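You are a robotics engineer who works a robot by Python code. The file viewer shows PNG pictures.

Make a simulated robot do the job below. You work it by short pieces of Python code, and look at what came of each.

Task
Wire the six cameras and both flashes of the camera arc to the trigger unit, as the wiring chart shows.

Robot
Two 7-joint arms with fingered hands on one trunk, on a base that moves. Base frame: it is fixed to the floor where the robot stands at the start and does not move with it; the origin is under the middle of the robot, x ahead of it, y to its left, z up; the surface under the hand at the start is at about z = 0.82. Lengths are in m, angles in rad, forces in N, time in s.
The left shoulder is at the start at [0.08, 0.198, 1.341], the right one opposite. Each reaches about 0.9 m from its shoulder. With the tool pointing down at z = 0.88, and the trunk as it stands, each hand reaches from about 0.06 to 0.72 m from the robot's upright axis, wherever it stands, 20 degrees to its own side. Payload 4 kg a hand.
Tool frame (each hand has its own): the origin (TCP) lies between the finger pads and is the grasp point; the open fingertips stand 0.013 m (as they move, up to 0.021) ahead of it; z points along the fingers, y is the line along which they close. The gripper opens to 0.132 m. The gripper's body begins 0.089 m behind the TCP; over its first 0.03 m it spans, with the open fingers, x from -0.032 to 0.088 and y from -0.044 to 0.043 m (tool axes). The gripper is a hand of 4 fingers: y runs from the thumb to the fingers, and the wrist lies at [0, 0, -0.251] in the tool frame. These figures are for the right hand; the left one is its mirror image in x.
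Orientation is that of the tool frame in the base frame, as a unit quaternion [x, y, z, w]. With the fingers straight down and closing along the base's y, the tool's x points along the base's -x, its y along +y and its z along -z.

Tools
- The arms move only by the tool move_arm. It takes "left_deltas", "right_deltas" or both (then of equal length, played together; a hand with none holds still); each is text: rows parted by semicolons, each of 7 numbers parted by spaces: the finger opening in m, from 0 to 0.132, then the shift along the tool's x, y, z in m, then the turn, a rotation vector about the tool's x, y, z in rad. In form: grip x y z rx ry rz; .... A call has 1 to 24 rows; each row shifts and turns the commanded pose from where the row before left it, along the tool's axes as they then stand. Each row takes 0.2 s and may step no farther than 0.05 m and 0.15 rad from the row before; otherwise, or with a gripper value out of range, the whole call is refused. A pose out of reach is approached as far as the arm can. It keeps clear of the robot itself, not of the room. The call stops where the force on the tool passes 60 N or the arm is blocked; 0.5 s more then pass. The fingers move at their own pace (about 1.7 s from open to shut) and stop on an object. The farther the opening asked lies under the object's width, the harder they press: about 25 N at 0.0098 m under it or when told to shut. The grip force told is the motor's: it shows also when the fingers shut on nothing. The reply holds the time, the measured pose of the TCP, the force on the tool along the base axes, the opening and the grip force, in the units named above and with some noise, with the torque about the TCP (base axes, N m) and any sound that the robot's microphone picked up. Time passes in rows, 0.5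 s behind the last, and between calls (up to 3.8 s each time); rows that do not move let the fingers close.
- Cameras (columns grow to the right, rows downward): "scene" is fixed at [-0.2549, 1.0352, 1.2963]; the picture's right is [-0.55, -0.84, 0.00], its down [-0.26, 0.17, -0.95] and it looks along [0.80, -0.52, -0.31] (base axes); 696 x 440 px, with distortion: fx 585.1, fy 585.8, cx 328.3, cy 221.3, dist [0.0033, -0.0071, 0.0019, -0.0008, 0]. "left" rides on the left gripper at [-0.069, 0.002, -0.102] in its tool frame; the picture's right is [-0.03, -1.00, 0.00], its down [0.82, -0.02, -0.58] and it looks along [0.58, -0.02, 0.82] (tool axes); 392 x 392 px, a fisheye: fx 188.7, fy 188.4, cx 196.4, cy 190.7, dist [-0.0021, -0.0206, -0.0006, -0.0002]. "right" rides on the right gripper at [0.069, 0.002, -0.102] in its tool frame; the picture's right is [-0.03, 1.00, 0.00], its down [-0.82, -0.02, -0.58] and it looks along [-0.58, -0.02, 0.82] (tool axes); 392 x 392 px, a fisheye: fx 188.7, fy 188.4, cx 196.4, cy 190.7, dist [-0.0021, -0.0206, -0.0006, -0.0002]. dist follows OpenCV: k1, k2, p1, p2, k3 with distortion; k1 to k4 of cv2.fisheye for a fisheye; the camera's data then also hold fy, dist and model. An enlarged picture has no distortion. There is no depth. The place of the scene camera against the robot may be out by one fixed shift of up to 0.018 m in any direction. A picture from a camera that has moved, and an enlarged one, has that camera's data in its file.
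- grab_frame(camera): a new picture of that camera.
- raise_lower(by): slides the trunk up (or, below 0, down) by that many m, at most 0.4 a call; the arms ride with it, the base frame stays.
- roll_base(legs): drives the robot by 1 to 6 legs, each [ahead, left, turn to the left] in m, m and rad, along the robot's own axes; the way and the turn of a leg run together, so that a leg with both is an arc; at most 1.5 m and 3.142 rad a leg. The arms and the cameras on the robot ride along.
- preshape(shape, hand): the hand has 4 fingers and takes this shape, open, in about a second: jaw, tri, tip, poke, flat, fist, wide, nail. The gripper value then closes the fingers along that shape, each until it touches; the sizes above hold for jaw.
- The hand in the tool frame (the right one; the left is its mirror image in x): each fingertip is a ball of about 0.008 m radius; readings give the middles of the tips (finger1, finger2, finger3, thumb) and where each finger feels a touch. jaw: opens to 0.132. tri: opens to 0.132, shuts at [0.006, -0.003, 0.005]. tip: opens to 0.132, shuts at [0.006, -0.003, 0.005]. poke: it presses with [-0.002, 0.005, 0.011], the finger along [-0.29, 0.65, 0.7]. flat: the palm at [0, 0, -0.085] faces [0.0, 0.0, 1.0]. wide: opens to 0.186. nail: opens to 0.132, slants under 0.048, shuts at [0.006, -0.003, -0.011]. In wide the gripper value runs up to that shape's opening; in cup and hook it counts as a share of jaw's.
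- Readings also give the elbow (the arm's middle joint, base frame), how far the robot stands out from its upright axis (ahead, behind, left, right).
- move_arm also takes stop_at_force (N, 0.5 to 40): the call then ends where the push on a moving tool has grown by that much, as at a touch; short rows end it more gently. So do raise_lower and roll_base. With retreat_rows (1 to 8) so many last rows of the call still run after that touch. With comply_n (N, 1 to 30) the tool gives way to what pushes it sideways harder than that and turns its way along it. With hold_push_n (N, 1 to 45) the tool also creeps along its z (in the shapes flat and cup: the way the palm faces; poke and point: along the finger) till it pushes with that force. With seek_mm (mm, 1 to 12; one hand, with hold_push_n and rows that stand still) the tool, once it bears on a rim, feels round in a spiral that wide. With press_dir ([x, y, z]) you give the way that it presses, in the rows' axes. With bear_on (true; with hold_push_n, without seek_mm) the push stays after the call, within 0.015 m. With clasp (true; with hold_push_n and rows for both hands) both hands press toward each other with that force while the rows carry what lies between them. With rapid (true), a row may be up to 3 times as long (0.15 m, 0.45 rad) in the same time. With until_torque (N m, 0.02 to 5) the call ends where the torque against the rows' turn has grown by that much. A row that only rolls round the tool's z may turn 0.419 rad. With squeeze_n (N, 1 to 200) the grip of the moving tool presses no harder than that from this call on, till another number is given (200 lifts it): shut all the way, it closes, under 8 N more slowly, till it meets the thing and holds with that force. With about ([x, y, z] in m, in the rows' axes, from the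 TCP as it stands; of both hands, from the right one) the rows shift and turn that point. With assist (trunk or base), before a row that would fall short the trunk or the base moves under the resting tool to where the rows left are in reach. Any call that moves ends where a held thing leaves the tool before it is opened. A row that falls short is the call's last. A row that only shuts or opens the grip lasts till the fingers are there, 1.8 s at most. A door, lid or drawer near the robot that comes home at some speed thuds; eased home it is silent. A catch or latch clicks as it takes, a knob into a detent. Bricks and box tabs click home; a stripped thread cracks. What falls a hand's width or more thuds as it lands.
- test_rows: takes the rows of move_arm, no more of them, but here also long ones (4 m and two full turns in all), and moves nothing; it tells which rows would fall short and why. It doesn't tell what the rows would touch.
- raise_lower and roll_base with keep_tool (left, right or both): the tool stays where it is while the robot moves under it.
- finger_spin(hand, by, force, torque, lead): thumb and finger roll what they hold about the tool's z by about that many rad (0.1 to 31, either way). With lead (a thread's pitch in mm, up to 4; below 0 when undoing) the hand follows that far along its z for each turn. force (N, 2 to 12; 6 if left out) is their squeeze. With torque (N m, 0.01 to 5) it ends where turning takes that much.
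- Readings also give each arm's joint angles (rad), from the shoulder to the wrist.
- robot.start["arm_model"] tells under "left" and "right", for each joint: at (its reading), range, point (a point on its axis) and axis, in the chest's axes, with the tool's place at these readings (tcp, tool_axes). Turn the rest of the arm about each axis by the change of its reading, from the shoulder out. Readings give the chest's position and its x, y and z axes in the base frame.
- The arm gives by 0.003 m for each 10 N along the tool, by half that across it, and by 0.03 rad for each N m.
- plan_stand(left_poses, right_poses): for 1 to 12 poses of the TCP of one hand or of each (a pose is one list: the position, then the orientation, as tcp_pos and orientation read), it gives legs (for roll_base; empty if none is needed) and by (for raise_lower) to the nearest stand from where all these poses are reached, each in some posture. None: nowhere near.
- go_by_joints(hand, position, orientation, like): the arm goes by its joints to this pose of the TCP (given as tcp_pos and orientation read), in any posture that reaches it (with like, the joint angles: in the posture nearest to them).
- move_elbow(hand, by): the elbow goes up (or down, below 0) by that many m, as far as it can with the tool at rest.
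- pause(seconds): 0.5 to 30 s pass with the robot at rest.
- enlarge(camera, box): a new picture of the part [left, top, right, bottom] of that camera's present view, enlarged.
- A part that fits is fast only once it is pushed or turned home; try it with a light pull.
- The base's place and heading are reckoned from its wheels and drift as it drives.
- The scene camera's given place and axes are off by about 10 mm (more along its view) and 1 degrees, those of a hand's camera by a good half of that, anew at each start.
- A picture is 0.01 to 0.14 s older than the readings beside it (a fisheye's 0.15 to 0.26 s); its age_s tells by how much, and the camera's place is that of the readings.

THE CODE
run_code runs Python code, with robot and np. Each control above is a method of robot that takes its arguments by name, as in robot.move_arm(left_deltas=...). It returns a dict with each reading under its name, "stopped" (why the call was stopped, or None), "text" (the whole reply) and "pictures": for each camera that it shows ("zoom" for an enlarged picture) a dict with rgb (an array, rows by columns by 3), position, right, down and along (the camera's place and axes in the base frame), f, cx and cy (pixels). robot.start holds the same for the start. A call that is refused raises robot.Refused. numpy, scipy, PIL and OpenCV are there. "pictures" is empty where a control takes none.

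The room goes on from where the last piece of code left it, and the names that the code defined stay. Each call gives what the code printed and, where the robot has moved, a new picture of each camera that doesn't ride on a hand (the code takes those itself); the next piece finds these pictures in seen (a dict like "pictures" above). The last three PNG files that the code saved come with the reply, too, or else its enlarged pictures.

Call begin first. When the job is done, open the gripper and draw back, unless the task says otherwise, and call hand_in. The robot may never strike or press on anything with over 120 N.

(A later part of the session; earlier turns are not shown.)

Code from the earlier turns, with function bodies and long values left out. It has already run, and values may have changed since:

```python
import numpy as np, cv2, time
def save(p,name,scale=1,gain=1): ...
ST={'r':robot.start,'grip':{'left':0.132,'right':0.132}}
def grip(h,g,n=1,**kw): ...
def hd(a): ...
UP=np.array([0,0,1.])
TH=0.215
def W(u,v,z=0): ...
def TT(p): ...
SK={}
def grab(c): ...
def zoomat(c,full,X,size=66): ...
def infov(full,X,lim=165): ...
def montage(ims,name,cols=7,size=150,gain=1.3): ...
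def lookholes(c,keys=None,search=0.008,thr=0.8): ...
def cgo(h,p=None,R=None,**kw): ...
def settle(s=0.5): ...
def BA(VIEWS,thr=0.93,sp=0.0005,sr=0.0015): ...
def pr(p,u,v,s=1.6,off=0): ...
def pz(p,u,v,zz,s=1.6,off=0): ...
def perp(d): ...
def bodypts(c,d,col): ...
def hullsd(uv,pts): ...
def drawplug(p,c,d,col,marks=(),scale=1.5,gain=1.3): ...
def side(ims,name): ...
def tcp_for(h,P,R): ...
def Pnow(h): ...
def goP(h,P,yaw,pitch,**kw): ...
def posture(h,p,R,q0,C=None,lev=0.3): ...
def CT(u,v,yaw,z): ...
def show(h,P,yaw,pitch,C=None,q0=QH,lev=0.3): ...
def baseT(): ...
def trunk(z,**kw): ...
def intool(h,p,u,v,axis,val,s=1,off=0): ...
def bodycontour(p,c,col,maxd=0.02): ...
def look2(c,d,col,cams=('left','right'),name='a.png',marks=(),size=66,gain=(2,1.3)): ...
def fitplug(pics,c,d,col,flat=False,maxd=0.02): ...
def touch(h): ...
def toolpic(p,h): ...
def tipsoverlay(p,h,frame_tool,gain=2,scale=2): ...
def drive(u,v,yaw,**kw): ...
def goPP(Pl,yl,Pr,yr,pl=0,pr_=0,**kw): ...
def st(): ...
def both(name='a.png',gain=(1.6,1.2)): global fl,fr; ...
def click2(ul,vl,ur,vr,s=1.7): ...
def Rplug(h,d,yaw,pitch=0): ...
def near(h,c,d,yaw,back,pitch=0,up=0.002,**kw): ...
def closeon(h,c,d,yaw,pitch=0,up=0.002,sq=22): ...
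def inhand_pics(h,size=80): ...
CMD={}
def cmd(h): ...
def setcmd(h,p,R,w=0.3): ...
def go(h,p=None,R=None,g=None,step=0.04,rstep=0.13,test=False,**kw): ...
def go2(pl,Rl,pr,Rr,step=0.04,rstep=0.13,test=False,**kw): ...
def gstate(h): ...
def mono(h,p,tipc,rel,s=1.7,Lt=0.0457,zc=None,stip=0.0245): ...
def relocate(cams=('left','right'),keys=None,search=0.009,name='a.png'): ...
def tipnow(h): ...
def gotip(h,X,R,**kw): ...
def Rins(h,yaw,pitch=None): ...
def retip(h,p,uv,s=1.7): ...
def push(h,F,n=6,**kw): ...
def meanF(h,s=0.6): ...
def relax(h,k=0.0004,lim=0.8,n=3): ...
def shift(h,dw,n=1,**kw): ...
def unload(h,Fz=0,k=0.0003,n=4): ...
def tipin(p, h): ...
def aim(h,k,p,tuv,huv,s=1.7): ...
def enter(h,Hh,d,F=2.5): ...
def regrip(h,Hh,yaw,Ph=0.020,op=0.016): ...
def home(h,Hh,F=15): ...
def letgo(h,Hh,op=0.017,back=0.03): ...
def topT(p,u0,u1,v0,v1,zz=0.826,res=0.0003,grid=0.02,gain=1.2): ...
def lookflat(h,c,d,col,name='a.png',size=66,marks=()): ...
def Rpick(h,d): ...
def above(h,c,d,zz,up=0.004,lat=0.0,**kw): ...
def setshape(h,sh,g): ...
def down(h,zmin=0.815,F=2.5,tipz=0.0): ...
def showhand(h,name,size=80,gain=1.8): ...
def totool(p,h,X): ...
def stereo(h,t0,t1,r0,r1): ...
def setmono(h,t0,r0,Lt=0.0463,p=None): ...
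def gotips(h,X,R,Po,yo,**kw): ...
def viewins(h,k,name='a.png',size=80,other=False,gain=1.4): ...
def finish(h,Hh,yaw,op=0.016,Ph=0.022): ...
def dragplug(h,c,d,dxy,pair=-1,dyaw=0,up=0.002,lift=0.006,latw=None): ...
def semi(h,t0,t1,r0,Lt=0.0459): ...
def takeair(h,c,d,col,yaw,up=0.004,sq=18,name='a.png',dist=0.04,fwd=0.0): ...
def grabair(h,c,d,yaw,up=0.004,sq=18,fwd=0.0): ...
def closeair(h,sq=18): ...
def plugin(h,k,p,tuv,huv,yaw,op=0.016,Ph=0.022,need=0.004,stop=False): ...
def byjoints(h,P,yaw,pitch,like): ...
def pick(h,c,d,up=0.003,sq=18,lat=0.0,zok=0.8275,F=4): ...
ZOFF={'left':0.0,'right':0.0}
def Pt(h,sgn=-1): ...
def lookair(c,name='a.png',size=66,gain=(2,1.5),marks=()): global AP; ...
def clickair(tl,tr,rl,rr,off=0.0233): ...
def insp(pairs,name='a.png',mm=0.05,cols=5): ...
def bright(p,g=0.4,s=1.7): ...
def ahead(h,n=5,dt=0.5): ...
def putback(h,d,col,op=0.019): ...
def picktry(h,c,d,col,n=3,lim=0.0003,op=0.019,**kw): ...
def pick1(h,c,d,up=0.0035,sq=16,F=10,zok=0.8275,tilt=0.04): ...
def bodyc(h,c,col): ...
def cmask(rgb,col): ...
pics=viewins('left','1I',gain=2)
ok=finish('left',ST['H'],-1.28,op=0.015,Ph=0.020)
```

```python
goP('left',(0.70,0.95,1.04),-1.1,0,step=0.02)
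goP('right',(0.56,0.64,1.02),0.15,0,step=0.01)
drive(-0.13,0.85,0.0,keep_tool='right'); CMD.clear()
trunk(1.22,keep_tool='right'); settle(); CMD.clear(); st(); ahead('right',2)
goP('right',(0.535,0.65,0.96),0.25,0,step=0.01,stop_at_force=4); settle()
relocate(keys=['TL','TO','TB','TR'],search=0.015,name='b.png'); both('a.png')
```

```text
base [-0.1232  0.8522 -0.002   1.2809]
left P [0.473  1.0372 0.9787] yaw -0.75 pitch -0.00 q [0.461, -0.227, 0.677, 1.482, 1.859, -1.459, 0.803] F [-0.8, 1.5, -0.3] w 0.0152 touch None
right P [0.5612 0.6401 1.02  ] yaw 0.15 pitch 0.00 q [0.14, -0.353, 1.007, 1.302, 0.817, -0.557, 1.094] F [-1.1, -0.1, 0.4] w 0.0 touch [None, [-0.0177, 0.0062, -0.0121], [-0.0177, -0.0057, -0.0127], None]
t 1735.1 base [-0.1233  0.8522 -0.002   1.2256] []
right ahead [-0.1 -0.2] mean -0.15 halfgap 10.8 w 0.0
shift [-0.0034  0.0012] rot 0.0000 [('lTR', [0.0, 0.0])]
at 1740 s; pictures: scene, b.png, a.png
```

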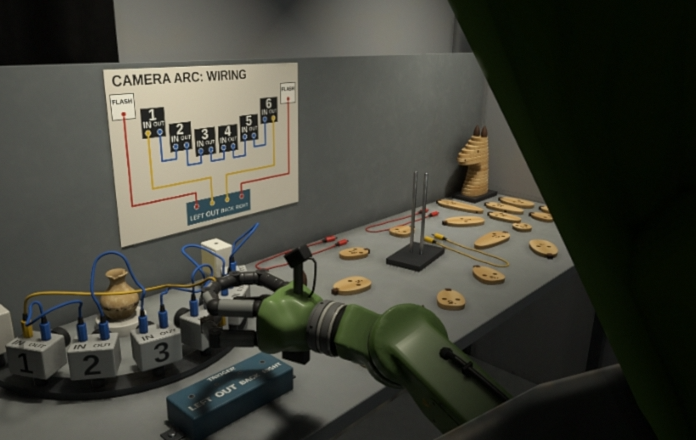

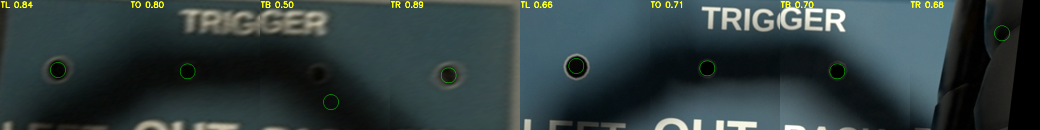

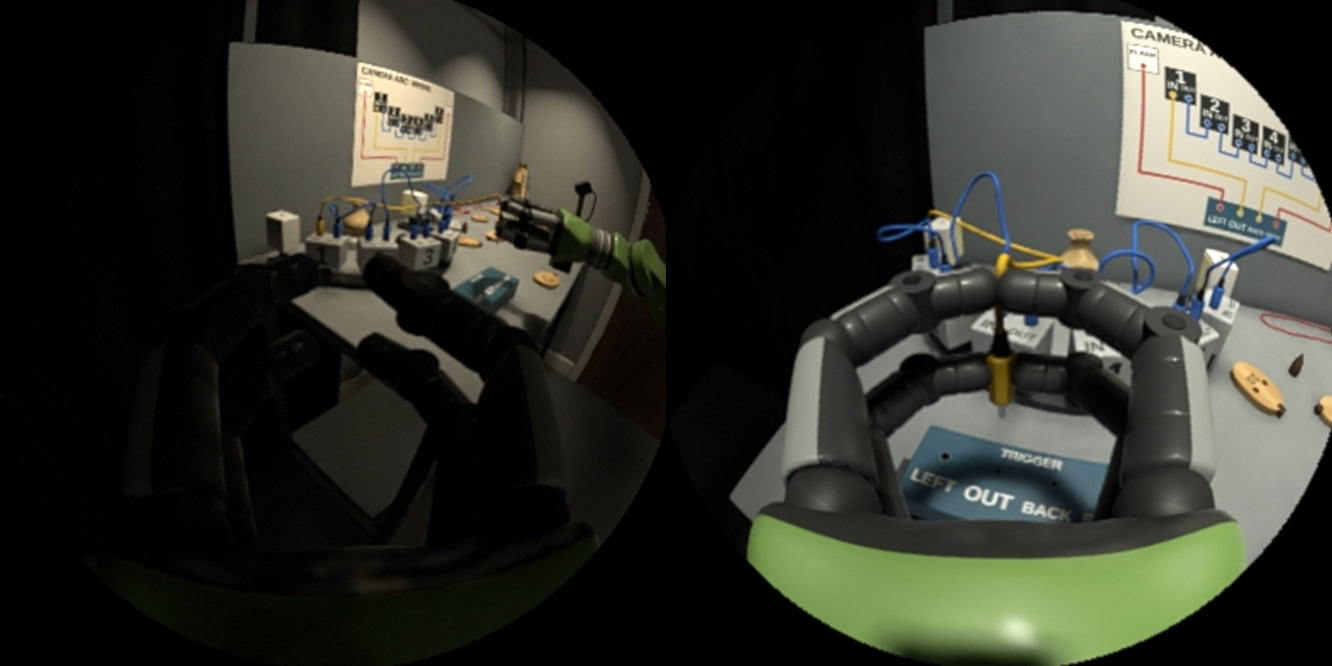

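```python
Ri=Rins('right',0.2,pitch=-0.03)
gotip('right',SK['TO']+0.03*UP,Ri,stop_at_force=4); gotip('right',SK['TO']+0.010*UP,Ri,step=0.005,stop_at_force=4); settle()
st(); gstate('right'); both('b.png'); pics=viewins('right','TO',gain=2.2)
```

```text
left P [0.4729 1.0372 0.9785] yaw -0.75 pitch -0.00 q [0.461, -0.227, 0.675, 1.482, 1.859, -1.459, 0.803] F [0.3, 0.3, 0.5] w 0.0152 touch None
right P [0.5388 0.6555 0.8957] yaw 0.20 pitch -0.03 q [0.136, -0.218, 0.475, 1.422, 1.457, -0.396, 0.337] F [0.0, 0.4, 1.3] w 0.0 touch [None, [-0.0183, 0.007, -0.0122], [-0.0182, -0.0067, -0.012], None]
t 1744.0 base [-0.1233  0.8522 -0.002   1.2256] []
right grip: ahead of pads -0.4 mm, skew -0.2, z -12.1, x -18.3, halfgap 10.8, gf 16 Q None None
at 1744 s; pictures: scene, b.png, a.png
```

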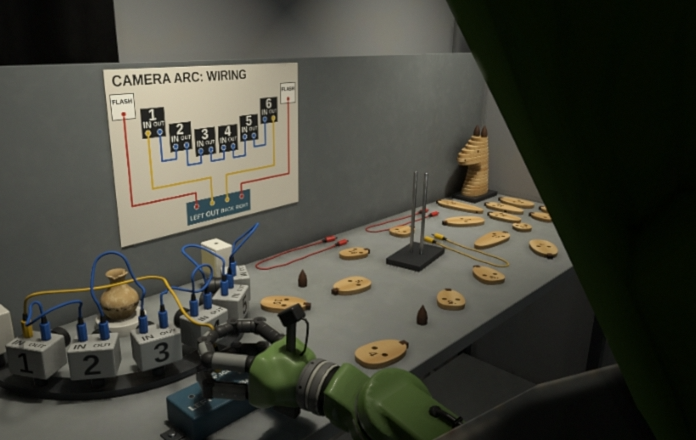

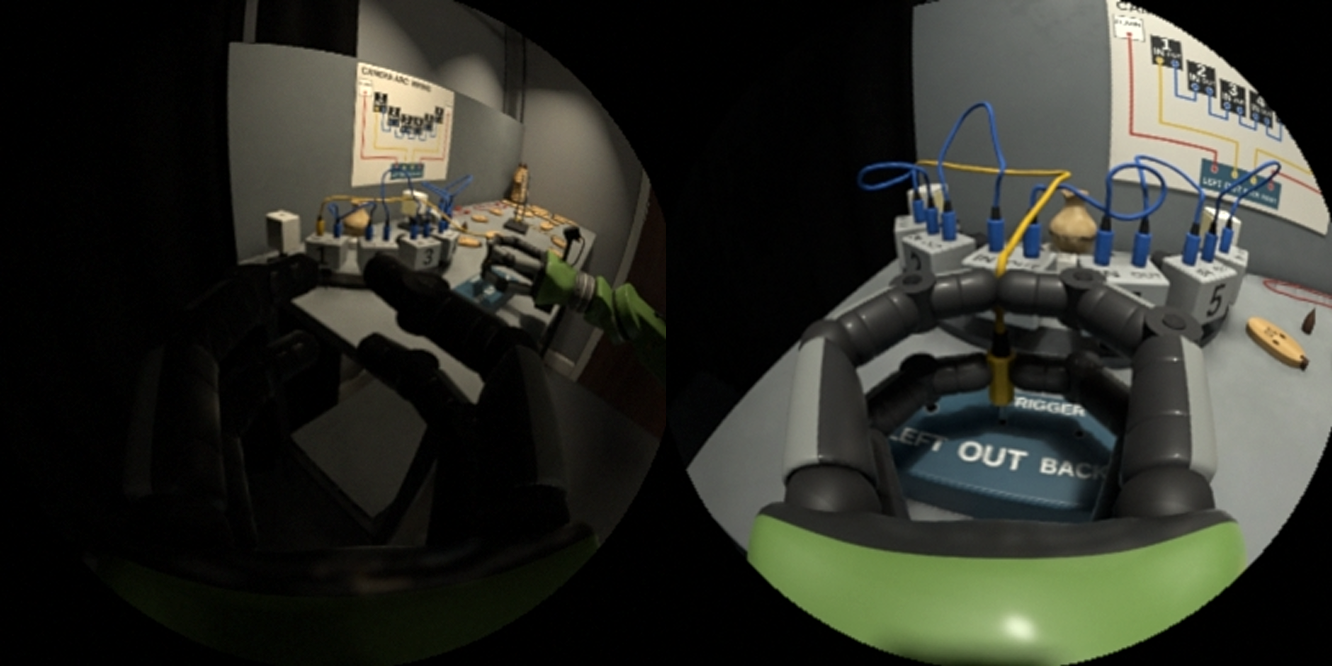

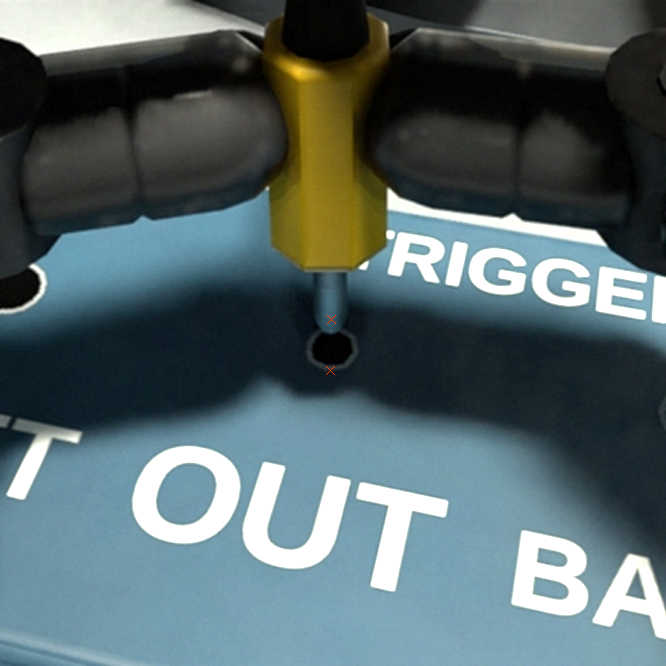

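```python
ok=plugin('right','TO',pics[0],(330,318),(331,349),0.2,op=0.015,need=0.003); print(ok); st(); both('b.png')
```

```text
hole-tip [ 2.9725  1.3557 -8.9074] hole-map [2.5407 0.9897 0.    ]
STOP stopped in row 14 (right hand): the force on the tool changed by as much as was asked; the commanded pose now lies on the row's line, as far along as the tool got
tip depth -0.1 F [-0.35, -0.19, 0.13]
moved [-0.4 -0.2 -2.2] F [-0.42, -0.01, 3.4] [-0.7, -0.1, 2.8] M [-0.03, 0.0, 0.0] []
right grip: ahead of pads -0.2 mm, skew 0.1, z -11.8, x -17.8, halfgap 10.8, gf 15 Q None None
depth -4.4 P above top 26.0
 unloaded F [-0.43 -0.2   2.33] P z 0.8823
 regrip err [-0.4423 -0.5087 -1.5017]
right grip: ahead of pads 0.8 mm, skew 1.5, z -11.3, x -17.9, halfgap 11.0, gf 5 Q None None
 F [ 0.39  0.72 -0.22]
moved [ 0.  -0.9 -8.5] F [-1.35, 0.99, 10.02] [-1.3, 1.5, 14.9] M [-0.06, 0.13, 0.0] ['heard: snap']
right grip: ahead of pads -0.1 mm, skew -1.7, z -12.7, x -18.6, halfgap 10.5, gf 23 Q None None
SNAP P above top 13.8 [None, [-0.0182, 0.0049, -0.0135], [-0.019, -0.0072, -0.0118], None]
 unloaded F [-0.35  0.37  6.15] P z 0.8711
True
left P [0.4733 1.0377 0.9793] yaw -0.75 pitch -0.00 q [0.461, -0.227, 0.675, 1.482, 1.859, -1.459, 0.803] F [0.9, -0.8, -0.1] w 0.0152 touch None
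right P [0.5109 0.6492 0.8695] yaw 0.21 pitch -0.00 q [0.171, -0.267, 0.414, 1.489, 1.529, -0.445, 0.274] F [-0.6, 0.4, -0.7] w 0.0161 touch None
t 1765.8 base [-0.1233  0.8522 -0.002   1.2258] []
at 1766 s; pictures: scene, a.png, b.png
```

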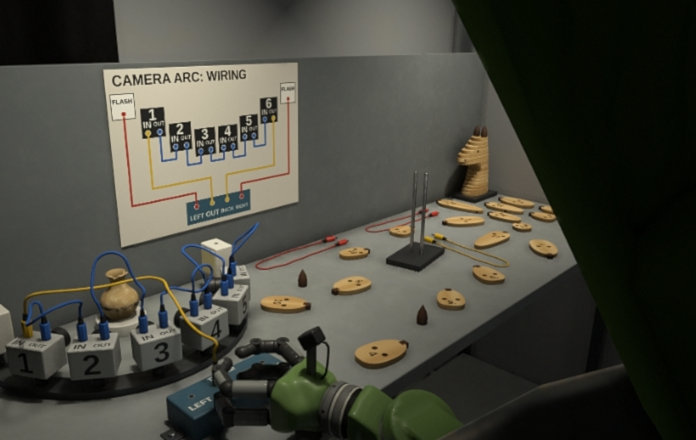

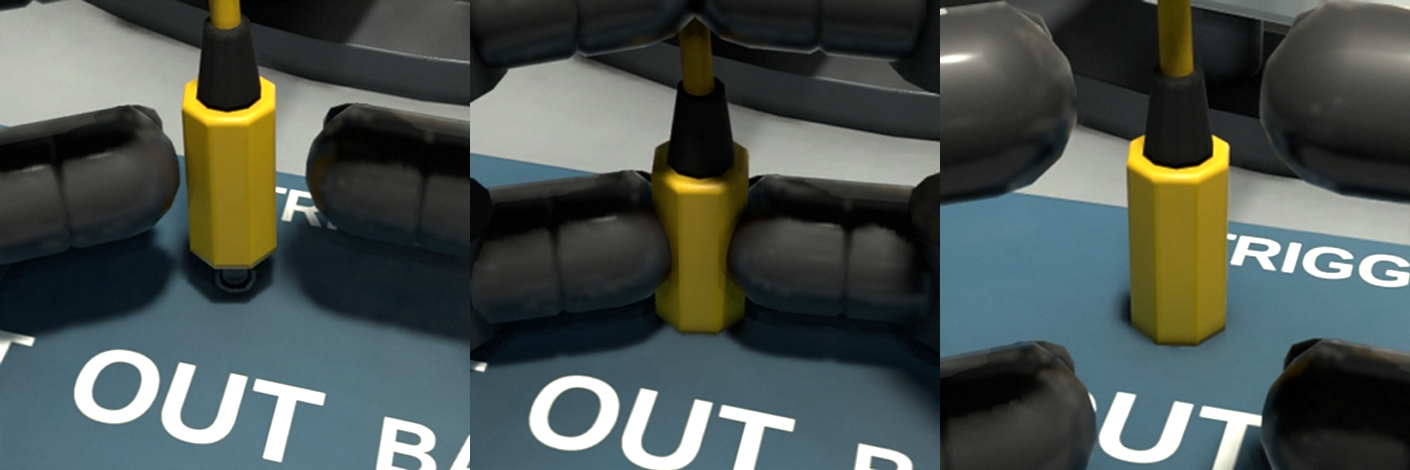

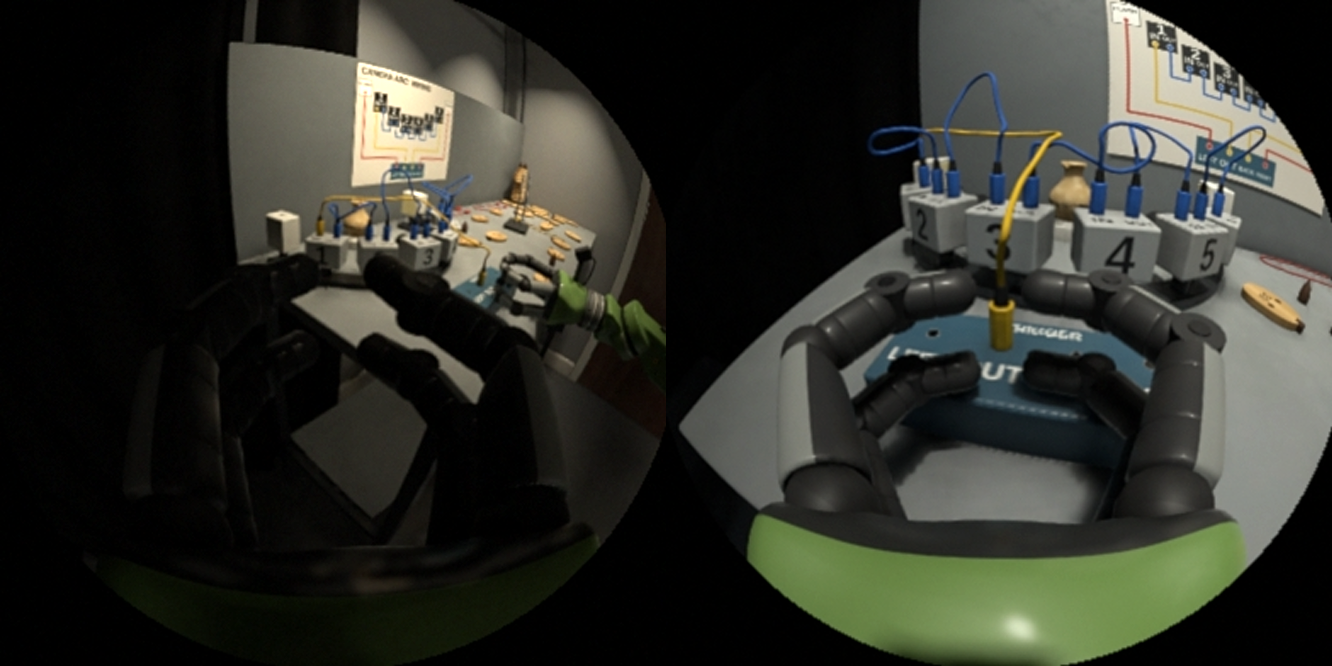

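```python
for k in SK: SK[k]=SK[k]+np.array([0.0025,0.001,0])
insp([('right',k) for k in ['1I','1O','2I','2O','3I','3O','4I','4O','5I','5O','6I']],mm=0.04,cols=4)
```

```text
at 1766 s; pictures: a.png
```

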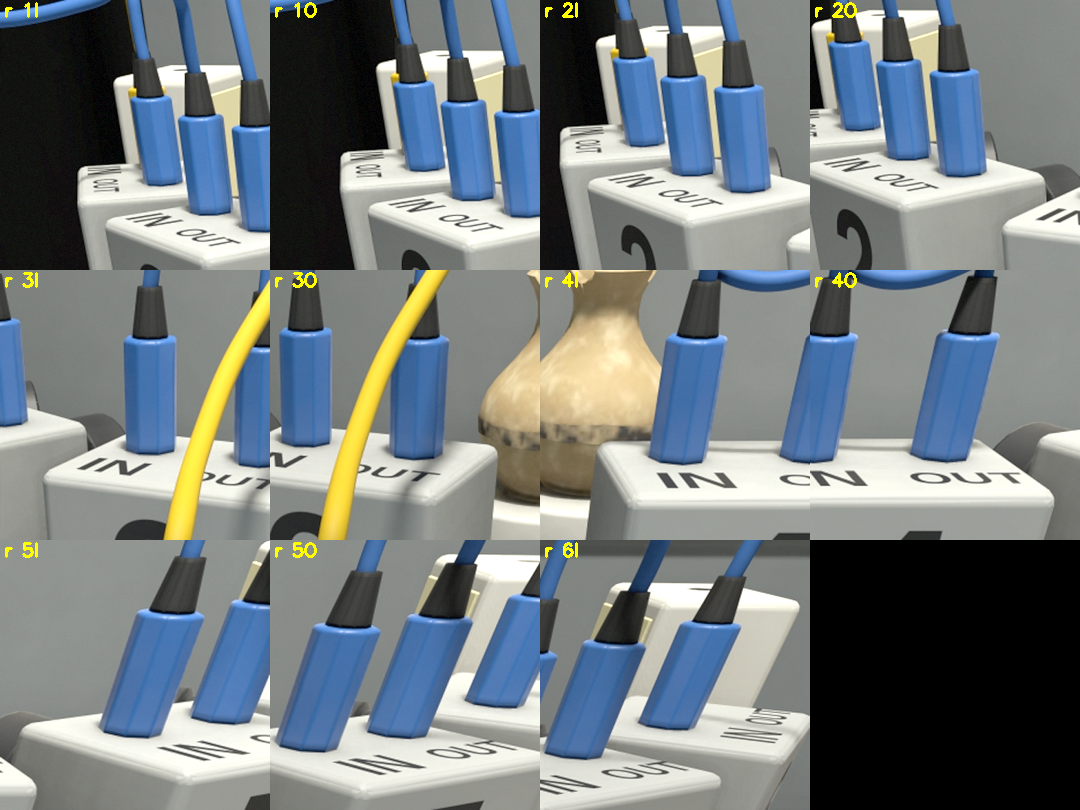

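```python
goP('right',(0.485,0.64,0.885),0.25,0,step=0.008)
goP('right',(0.49,0.62,1.0),0.35,0.15,step=0.02)
trunk(1.41); settle(); CMD.clear(); st()
goP('right',(0.46,0.61,1.20),0.3,0.4,step=0.03)
goP('left',(0.42,1.06,1.15),-0.8,0.7,step=0.03)
goP('left',(0.33,1.03,1.07),-1.2,np.pi/2,step=0.03)
setshape('left','tip',0.021); ZOFF['left']=0.0; st()
```

```text
left P [0.4723 1.0385 1.1638] yaw -0.75 pitch -0.00 q [0.461, -0.229, 0.679, 1.484, 1.859, -1.459, 0.805] F [0.0, 0.3, 0.7] w 0.0152 touch None
right P [0.4906 0.6194 1.1844] yaw 0.35 pitch 0.15 q [0.356, -0.398, 0.888, 1.574, 1.216, -1.093, 1.077] F [-0.2, -0.2, 0.3] w 0.0161 touch None
t 1771.9 base [-0.1233  0.8522 -0.002   1.4073] []
left P [0.3308 1.0278 1.0863] yaw -0.71 pitch 1.57 q [-0.101, -0.408, 1.463, 1.014, 1.314, -2.88, 1.785] F [-0.3, 0.7, -0.1] w 0.0232 touch None
right P [0.4589 0.6084 1.2007] yaw 0.31 pitch 0.40 q [0.356, -0.417, 1.016, 1.648, 1.072, -1.473, 1.468] F [0.2, -0.2, 0.3] w 0.0161 touch None
t 1780.2 base [-0.1233  0.8522 -0.002   1.419 ] []
at 1780 s; pictures: scene
```

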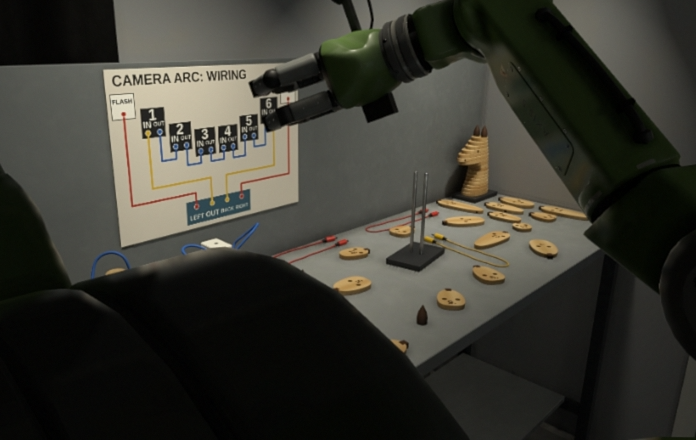

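```python
drive(-0.05,0.3,0.0); drive(0.02,-0.14,0.0); drive(0.11,-0.15,0.0); CMD.clear(); st(); print(ST['r']['stands out'])
goP('left',(0.62,-0.08,1.06),-1.6,np.pi/2,step=0.03)
goP('left',(0.72,-0.10,0.99),-2.4,np.pi/2,step=0.03)
goP('left',(0.745,-0.10,0.97),-3.1,np.pi/2,step=0.03); settle(); st()
z=zoomat('left',grab('left'),W(0.68,-0.09,0.826),300)
save(topT(z,0.50,0.86,-0.30,0.12,res=0.0005),'a.png'); both('b.png')
```

```text
base [-0.0543  0.305  -0.005   1.4203]
base [ 0.0186 -0.1404 -0.002   1.4198]
base [ 0.1128 -0.1465  0.      1.42  ]
left P [0.5688 0.0291 1.0858] yaw 0.86 pitch 1.57 q [-0.101, -0.403, 1.459, 1.012, 1.312, -2.88, 1.785] F [0.3, -0.5, 0.0] w 0.0216 touch None
right P [ 0.6992 -0.3898  1.1993] yaw 0.31 pitch 0.40 q [0.353, -0.414, 1.016, 1.644, 1.065, -1.473, 1.468] F [0.9, -0.2, 1.0] w 0.0161 touch None
t 1790.4 base [ 0.1128 -0.1465  0.      1.42  ] []
[0.62, 0.275, 0.275, 0.364]
left P [ 0.7438 -0.1007  0.9695] yaw -0.21 pitch 1.57 q [-0.274, 0.534, 0.421, 0.771, 0.738, -2.138, -0.51] F [0.8, -0.1, 0.3] w 0.0216 touch None
right P [ 0.6984 -0.39    1.1998] yaw 0.31 pitch 0.40 q [0.356, -0.4, 1.009, 1.667, 1.073, -1.504, 1.497] F [0.4, 0.5, 0.2] w 0.0161 touch None
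t 1797.0 base [ 0.113  -0.1466  0.      1.411 ] []
at 1797 s; pictures: scene, a.png, b.png
```

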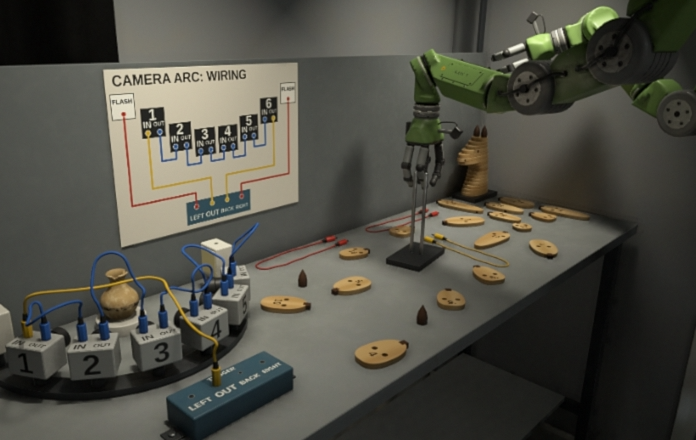

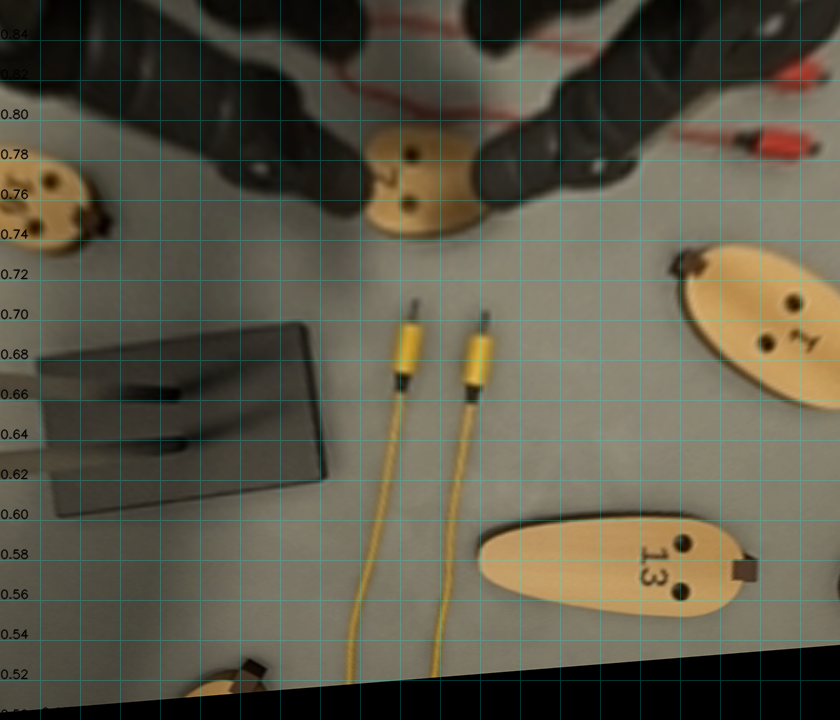

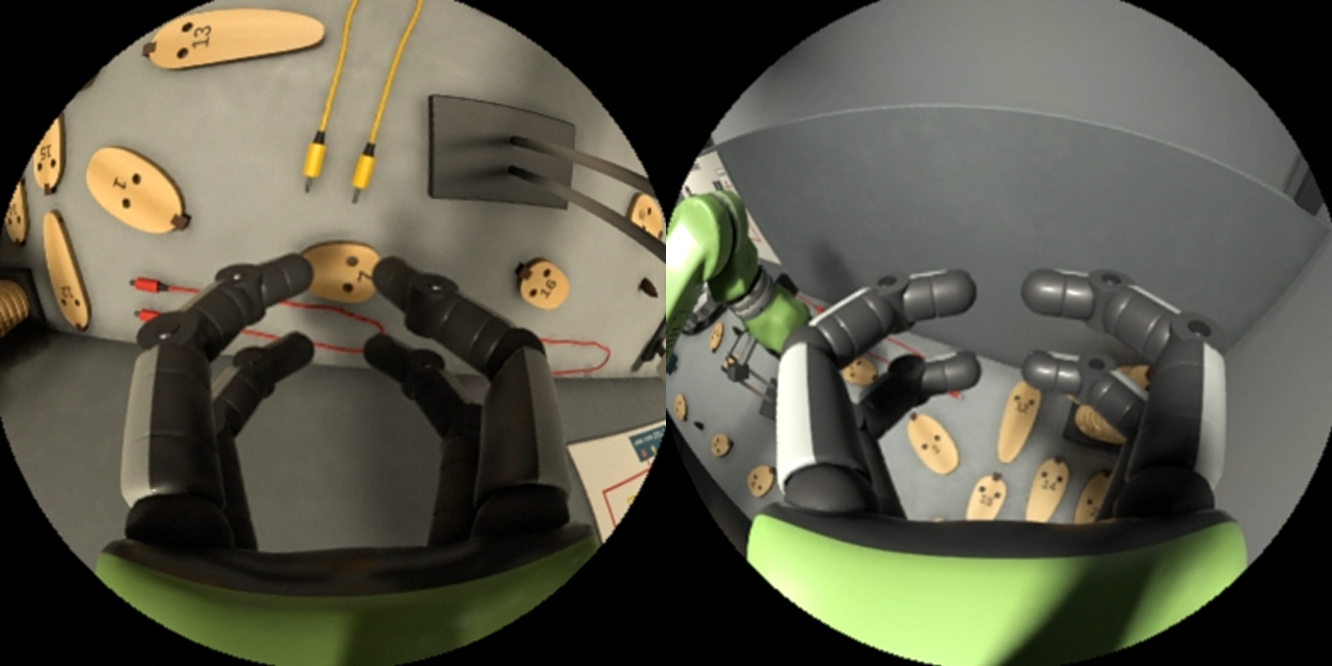

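```python
h='left'
c=W(0.680,-0.119,0.8267); d=hd(TH-0.16)
above(h,c,d,0.885,step=0.02); settle()
c,d=lookflat(h,c,d,'y'); st()
```

```text
plug [ 0.679  -0.1184  0.8267] [ 0.9853 -0.171   0.    ] res 0.18
left P [ 0.675  -0.1174  0.8858] yaw 1.38 pitch 1.57 q [-0.34, 0.29, 0.403, 0.956, 0.67, -2.019, -0.716] F [-0.5, 0.2, -0.1] w 0.0216 touch None
right P [ 0.6979 -0.39    1.2005] yaw 0.31 pitch 0.40 q [0.354, -0.394, 1.018, 1.665, 1.075, -1.515, 1.51] F [-0.9, 0.6, -0.8] w 0.0161 touch None
t 1799.1 base [ 0.113  -0.1466  0.      1.4074] []
at 1799 s; pictures: scene, a.png
```

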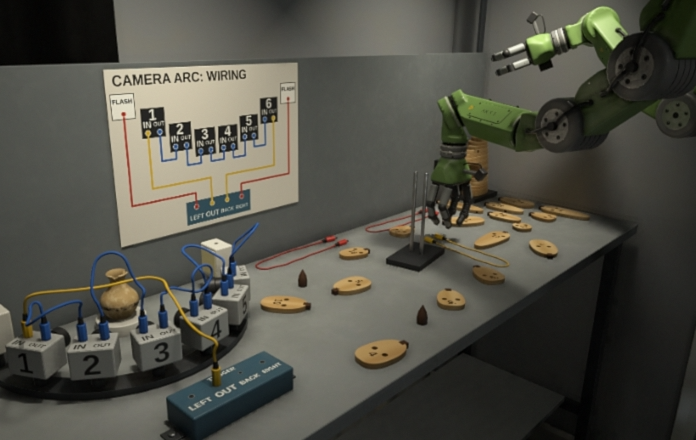

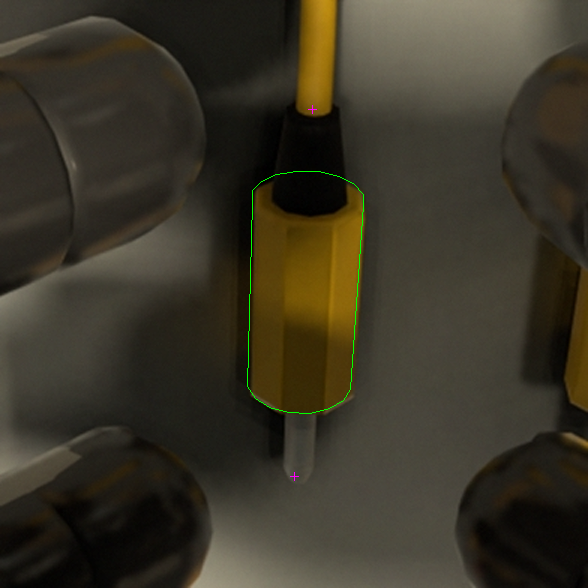

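```python
c2,d2=dragplug(h,c,d,W(0.002,-0.027,0)-W(0,0,0),dyaw=-0.2)
setshape(h,'nail',0.019)
above(h,c2,d2,0.875,step=0.02); settle()
c,d=lookflat(h,c2,d2,'y'); both('b.png')
```

```text
STOP stopped in row 12 (left hand): the force on the tool changed by as much as was asked; the commanded pose now lies on the row's line, as far along as the tool got
P z 0.8305 [None, None, [0.019, -0.0192, 0.0128], None]
[None, [0.0182, 0.0061, 0.0063], [0.0198, -0.0051, 0.0066], None]
[None, [0.0186, 0.0066, 0.0123], [0.0192, -0.0049, 0.0117], None]
STOP stopped in row 3 (left hand): the force on the tool changed by as much as was asked; the commanded pose now lies on the row's line, as far along as the tool got
plug [ 0.681  -0.1434  0.8267] [ 0.9328 -0.3604  0.    ] res 0.13
at 1818 s; pictures: scene, a.png, b.png
```

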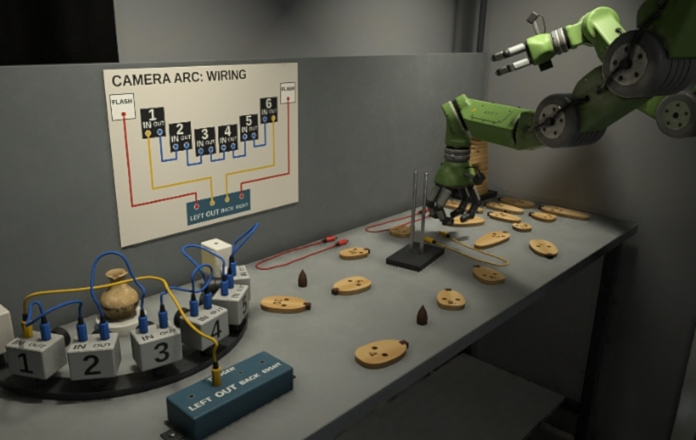

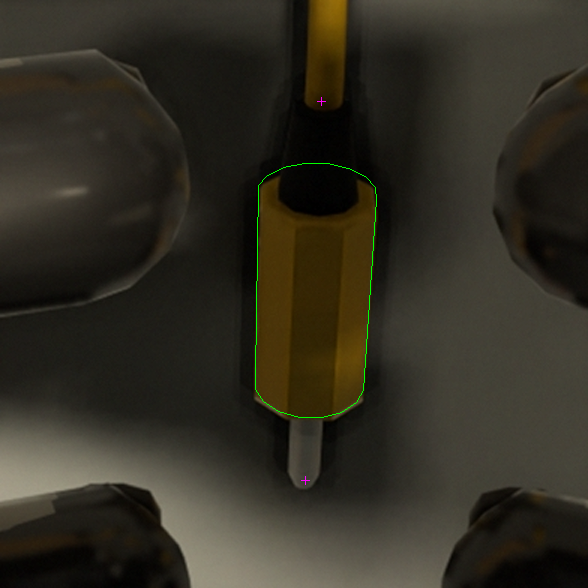

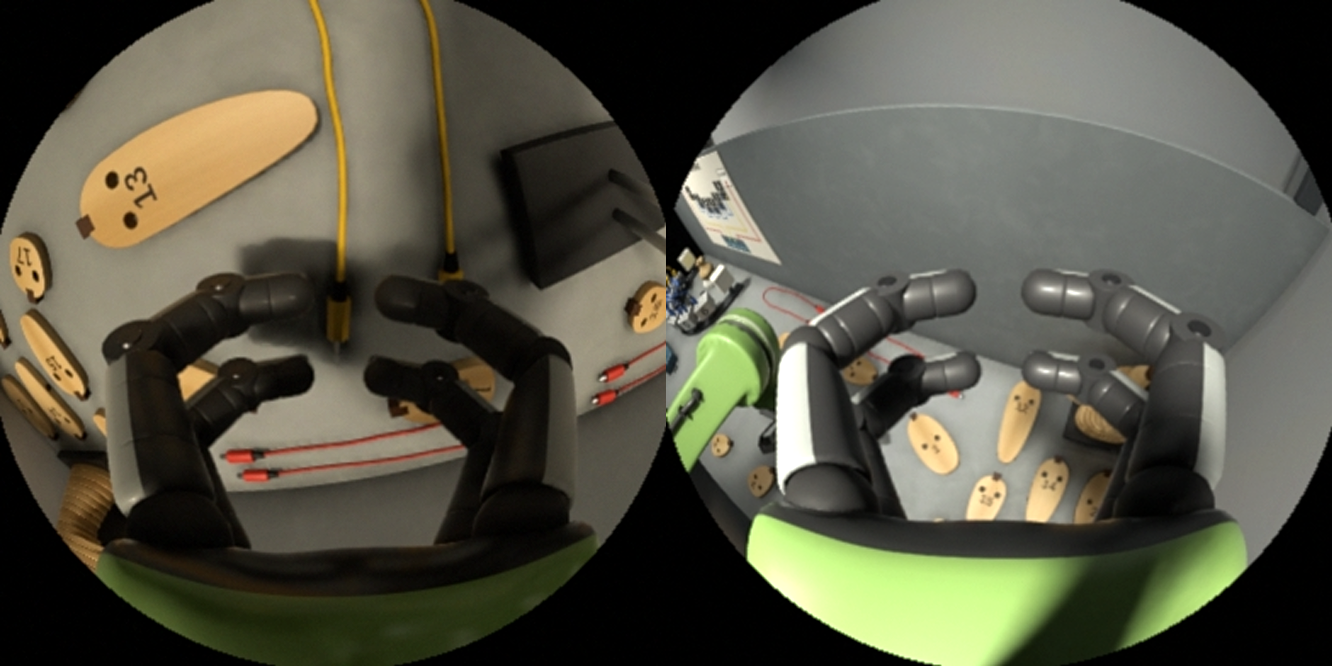

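```python
ok,c,d=picktry(h,c,d,'y',zok=0.8305); print(ok)
if ok: showhand(h,'a.png',gain=2.5)
```

```text
STOP stopped in row 15 (left hand): the force on the tool changed by as much as was asked; the commanded pose now lies on the row's line, as far along as the tool got
P z 0.8292 None
P z 0.8262 [[-0.0178, 0.015, -0.0031], [0.0187, 0.0137, -0.0041], [0.0194, -0.0146, -0.0032], [-0.0171, -0.0143, -0.0035]] [[0.0178, 0.0142, -0.0122], [0.018, -0.0149, -0.0121]]
P z 0.8268
left grip: ahead of pads 4.5 mm, skew -2.5, z -6.0, x 18.8, halfgap 13.1, gf 11 Q [-0.018, 0.0076, -0.0019] [-0.0154, -0.0048, -0.0016]
left ahead [-0.5  0.5 -0.4 -0.4 -0.6] mean -0.27 halfgap 11.1 w 0.0015
True
at 1833 s; pictures: scene, a.png
```

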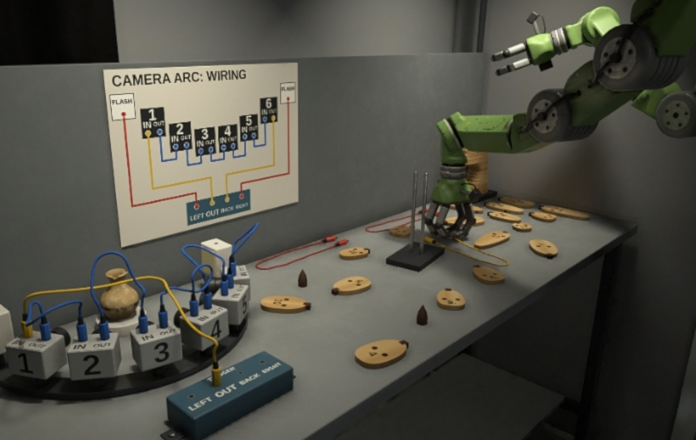

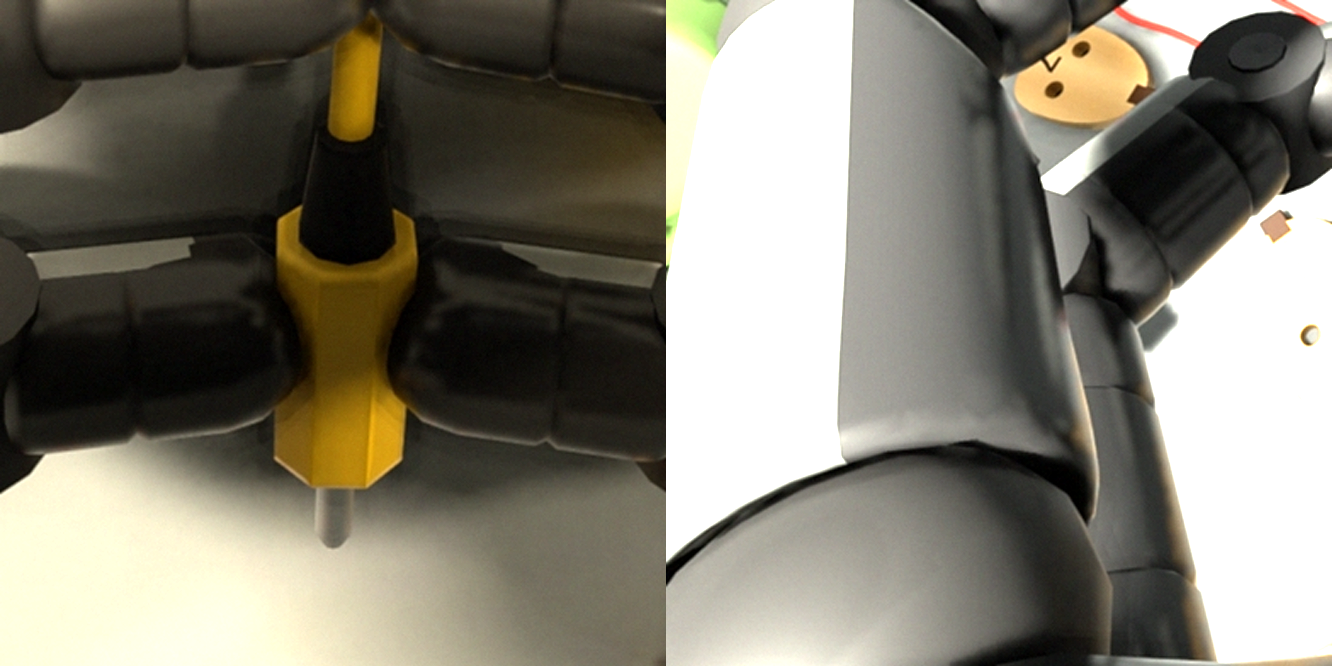

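```python
R=cmd(h)[1]
cgo(h,tcp_for(h,W(0.66,-0.13,0.93),R),R,step=0.02); gstate(h)
goP(h,(0.64,-0.12,1.0),-2.4,1.5,step=0.02,rstep=0.1); gstate(h)
goP(h,(0.63,-0.11,1.05),-1.3,1.3,step=0.02,rstep=0.1); a=ahead(h,3)
assert a is not None and a<0.0008
drive(-0.01,-0.15,0.0,keep_tool='left'); CMD.clear(); gstate(h)
goP(h,(0.63,-0.10,1.16),-0.8,0.7,step=0.02,rstep=0.08); gstate(h)
goP(h,(0.62,-0.08,1.27),-0.6,0.25,step=0.012,rstep=0.06); gstate(h)
goP(h,(0.60,-0.06,1.385),-0.55,0.15,step=0.012,rstep=0.06); settle(1); ahead(h,3)
st(); both('a.png')
```

```text
left grip: ahead of pads -0.0 mm, skew 0.2, z -11.8, x 17.9, halfgap 11.1, gf 16 Q None None
left grip: ahead of pads -0.2 mm, skew 0.5, z -12.0, x 17.2, halfgap 11.1, gf 16 Q None None
left ahead [ 0.3 -0.5 -0. ] mean -0.08 halfgap 11.1 w 0.0012
base [-0.0117 -0.1503 -0.002   1.4024]
left grip: ahead of pads -0.3 mm, skew 0.2, z -12.1, x 17.5, halfgap 11.1, gf 16 Q None None
left grip: ahead of pads -0.2 mm, skew -0.5, z -12.0, x 17.9, halfgap 11.1, gf 16 Q None None
left grip: ahead of pads -0.5 mm, skew -0.6, z -12.3, x 17.6, halfgap 11.1, gf 16 Q None None
left ahead [-0.4  0.2 -0.2] mean -0.12 halfgap 11.1 w 0.0012
left P [ 0.5998 -0.0601  1.3844] yaw -0.55 pitch 0.15 q [0.051, -0.319, 1.513, 1.309, 1.047, -1.415, 1.606] F [0.1, 0.2, -1.1] w 0.0012 touch [None, [0.0176, 0.006, -0.0119], [0.0181, -0.0053, -0.012], None]
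right P [ 0.5761 -0.3925  1.2   ] yaw 0.31 pitch 0.40 q [0.354, -0.401, 1.038, 1.651, 1.075, -1.515, 1.51] F [-0.1, 0.1, -0.2] w 0.0161 touch None
t 1857.5 base [-0.0117 -0.1503 -0.002   1.4057] []
at 1857 s; pictures: scene, a.png
```

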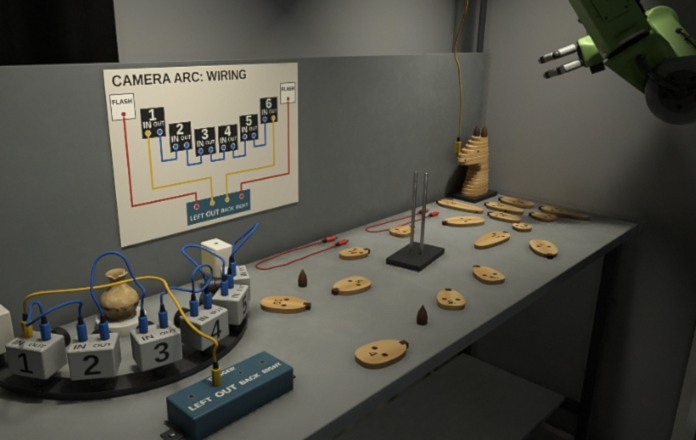

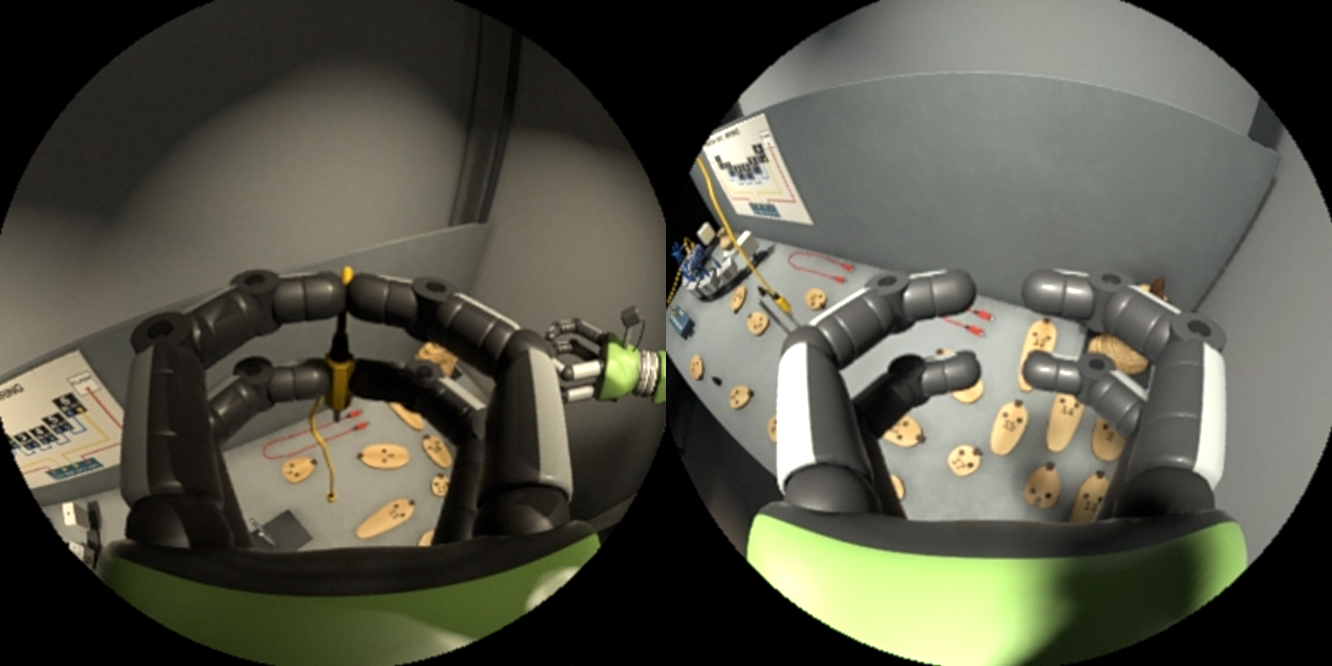

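```python
drive(-0.13,-0.12,0.0); drive(-0.11,0.33,0.0); CMD.clear(); gstate('left')
setshape('right','tip',0.028); ZOFF['right']=0.0161
pl=TT(Pnow('left')); print(pl)
goP('right',(pl[0]-0.03,pl[1]-0.11,1.06),0.8,0,step=0.025); settle(6); both('a.png'); st()
```

```text
base [-0.1304 -0.1221  0.002   1.4058]
base [-0.1098  0.3311 -0.006   1.4056]
left grip: ahead of pads -0.2 mm, skew 0.0, z -12.0, x 17.8, halfgap 11.1, gf 16 Q None None
[0.501  0.4222 1.3862]
left P [0.5009 0.4225 1.3862] yaw -0.55 pitch 0.15 q [0.051, -0.318, 1.513, 1.307, 1.047, -1.415, 1.606] F [-0.9, 0.7, -1.0] w 0.0012 touch [None, [0.0184, 0.0054, -0.012], [0.0179, -0.0055, -0.0122], None]
right P [0.4698 0.3122 1.0604] yaw 0.80 pitch -0.00 q [0.023, -0.302, 0.454, 1.508, 1.756, -0.967, 0.372] F [-0.3, 0.1, 0.4] w 0.0283 touch None
t 1877.8 base [-0.1098  0.3311 -0.006   1.4056] []
at 1879 s; pictures: scene, a.png
```

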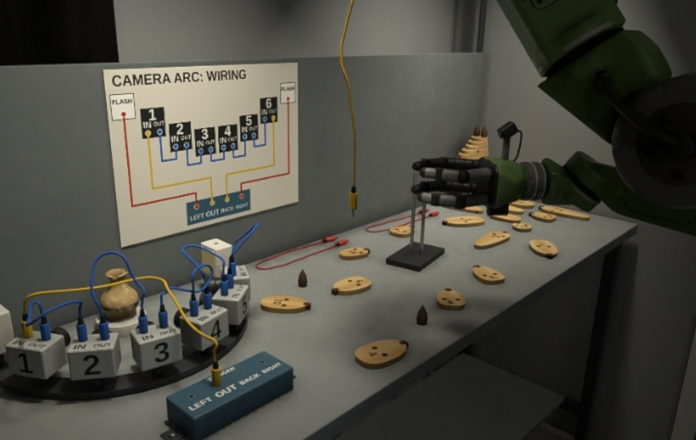

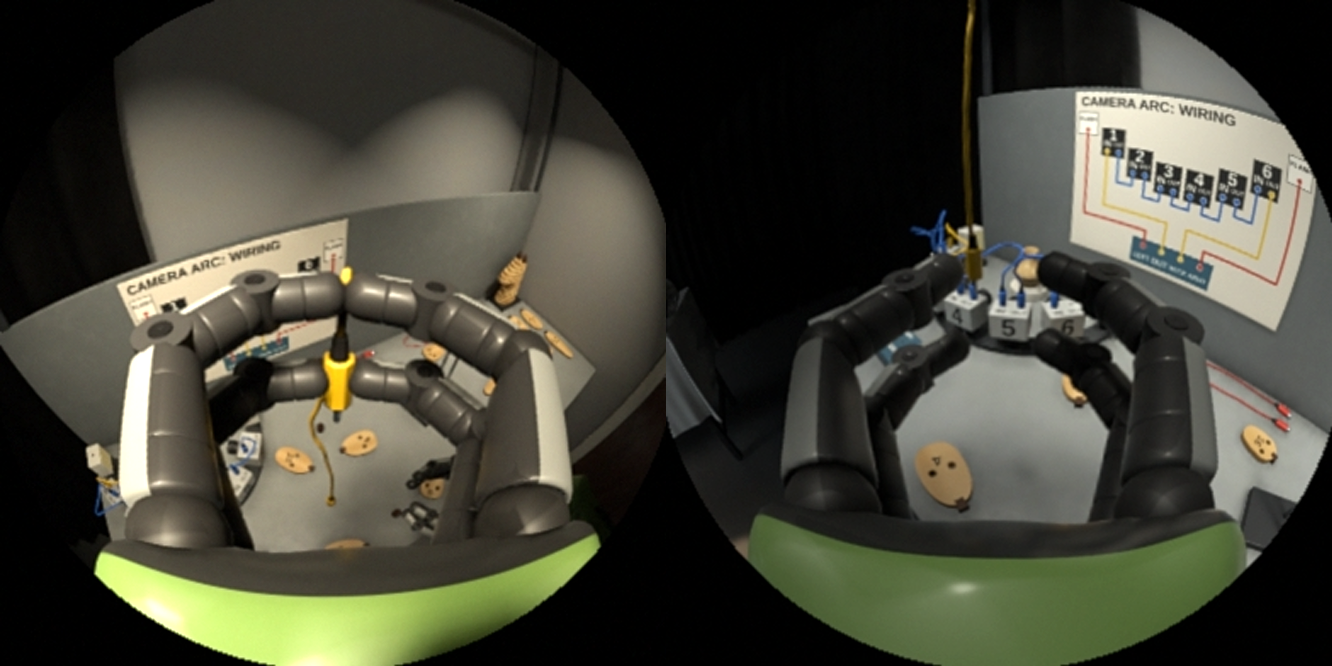

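```python
c=click2(331,500,973,266); h='right'; d=-UP
near(h,c,d,0.8,0.04,up=0.004,step=0.015); settle(5)
lookair(c,'a.png',gain=(2,3),marks=[c])
```

```text
click [0.5282 0.3999 1.0511] [0.0013 0.0013]
at 1892 s; pictures: scene, a.png
```

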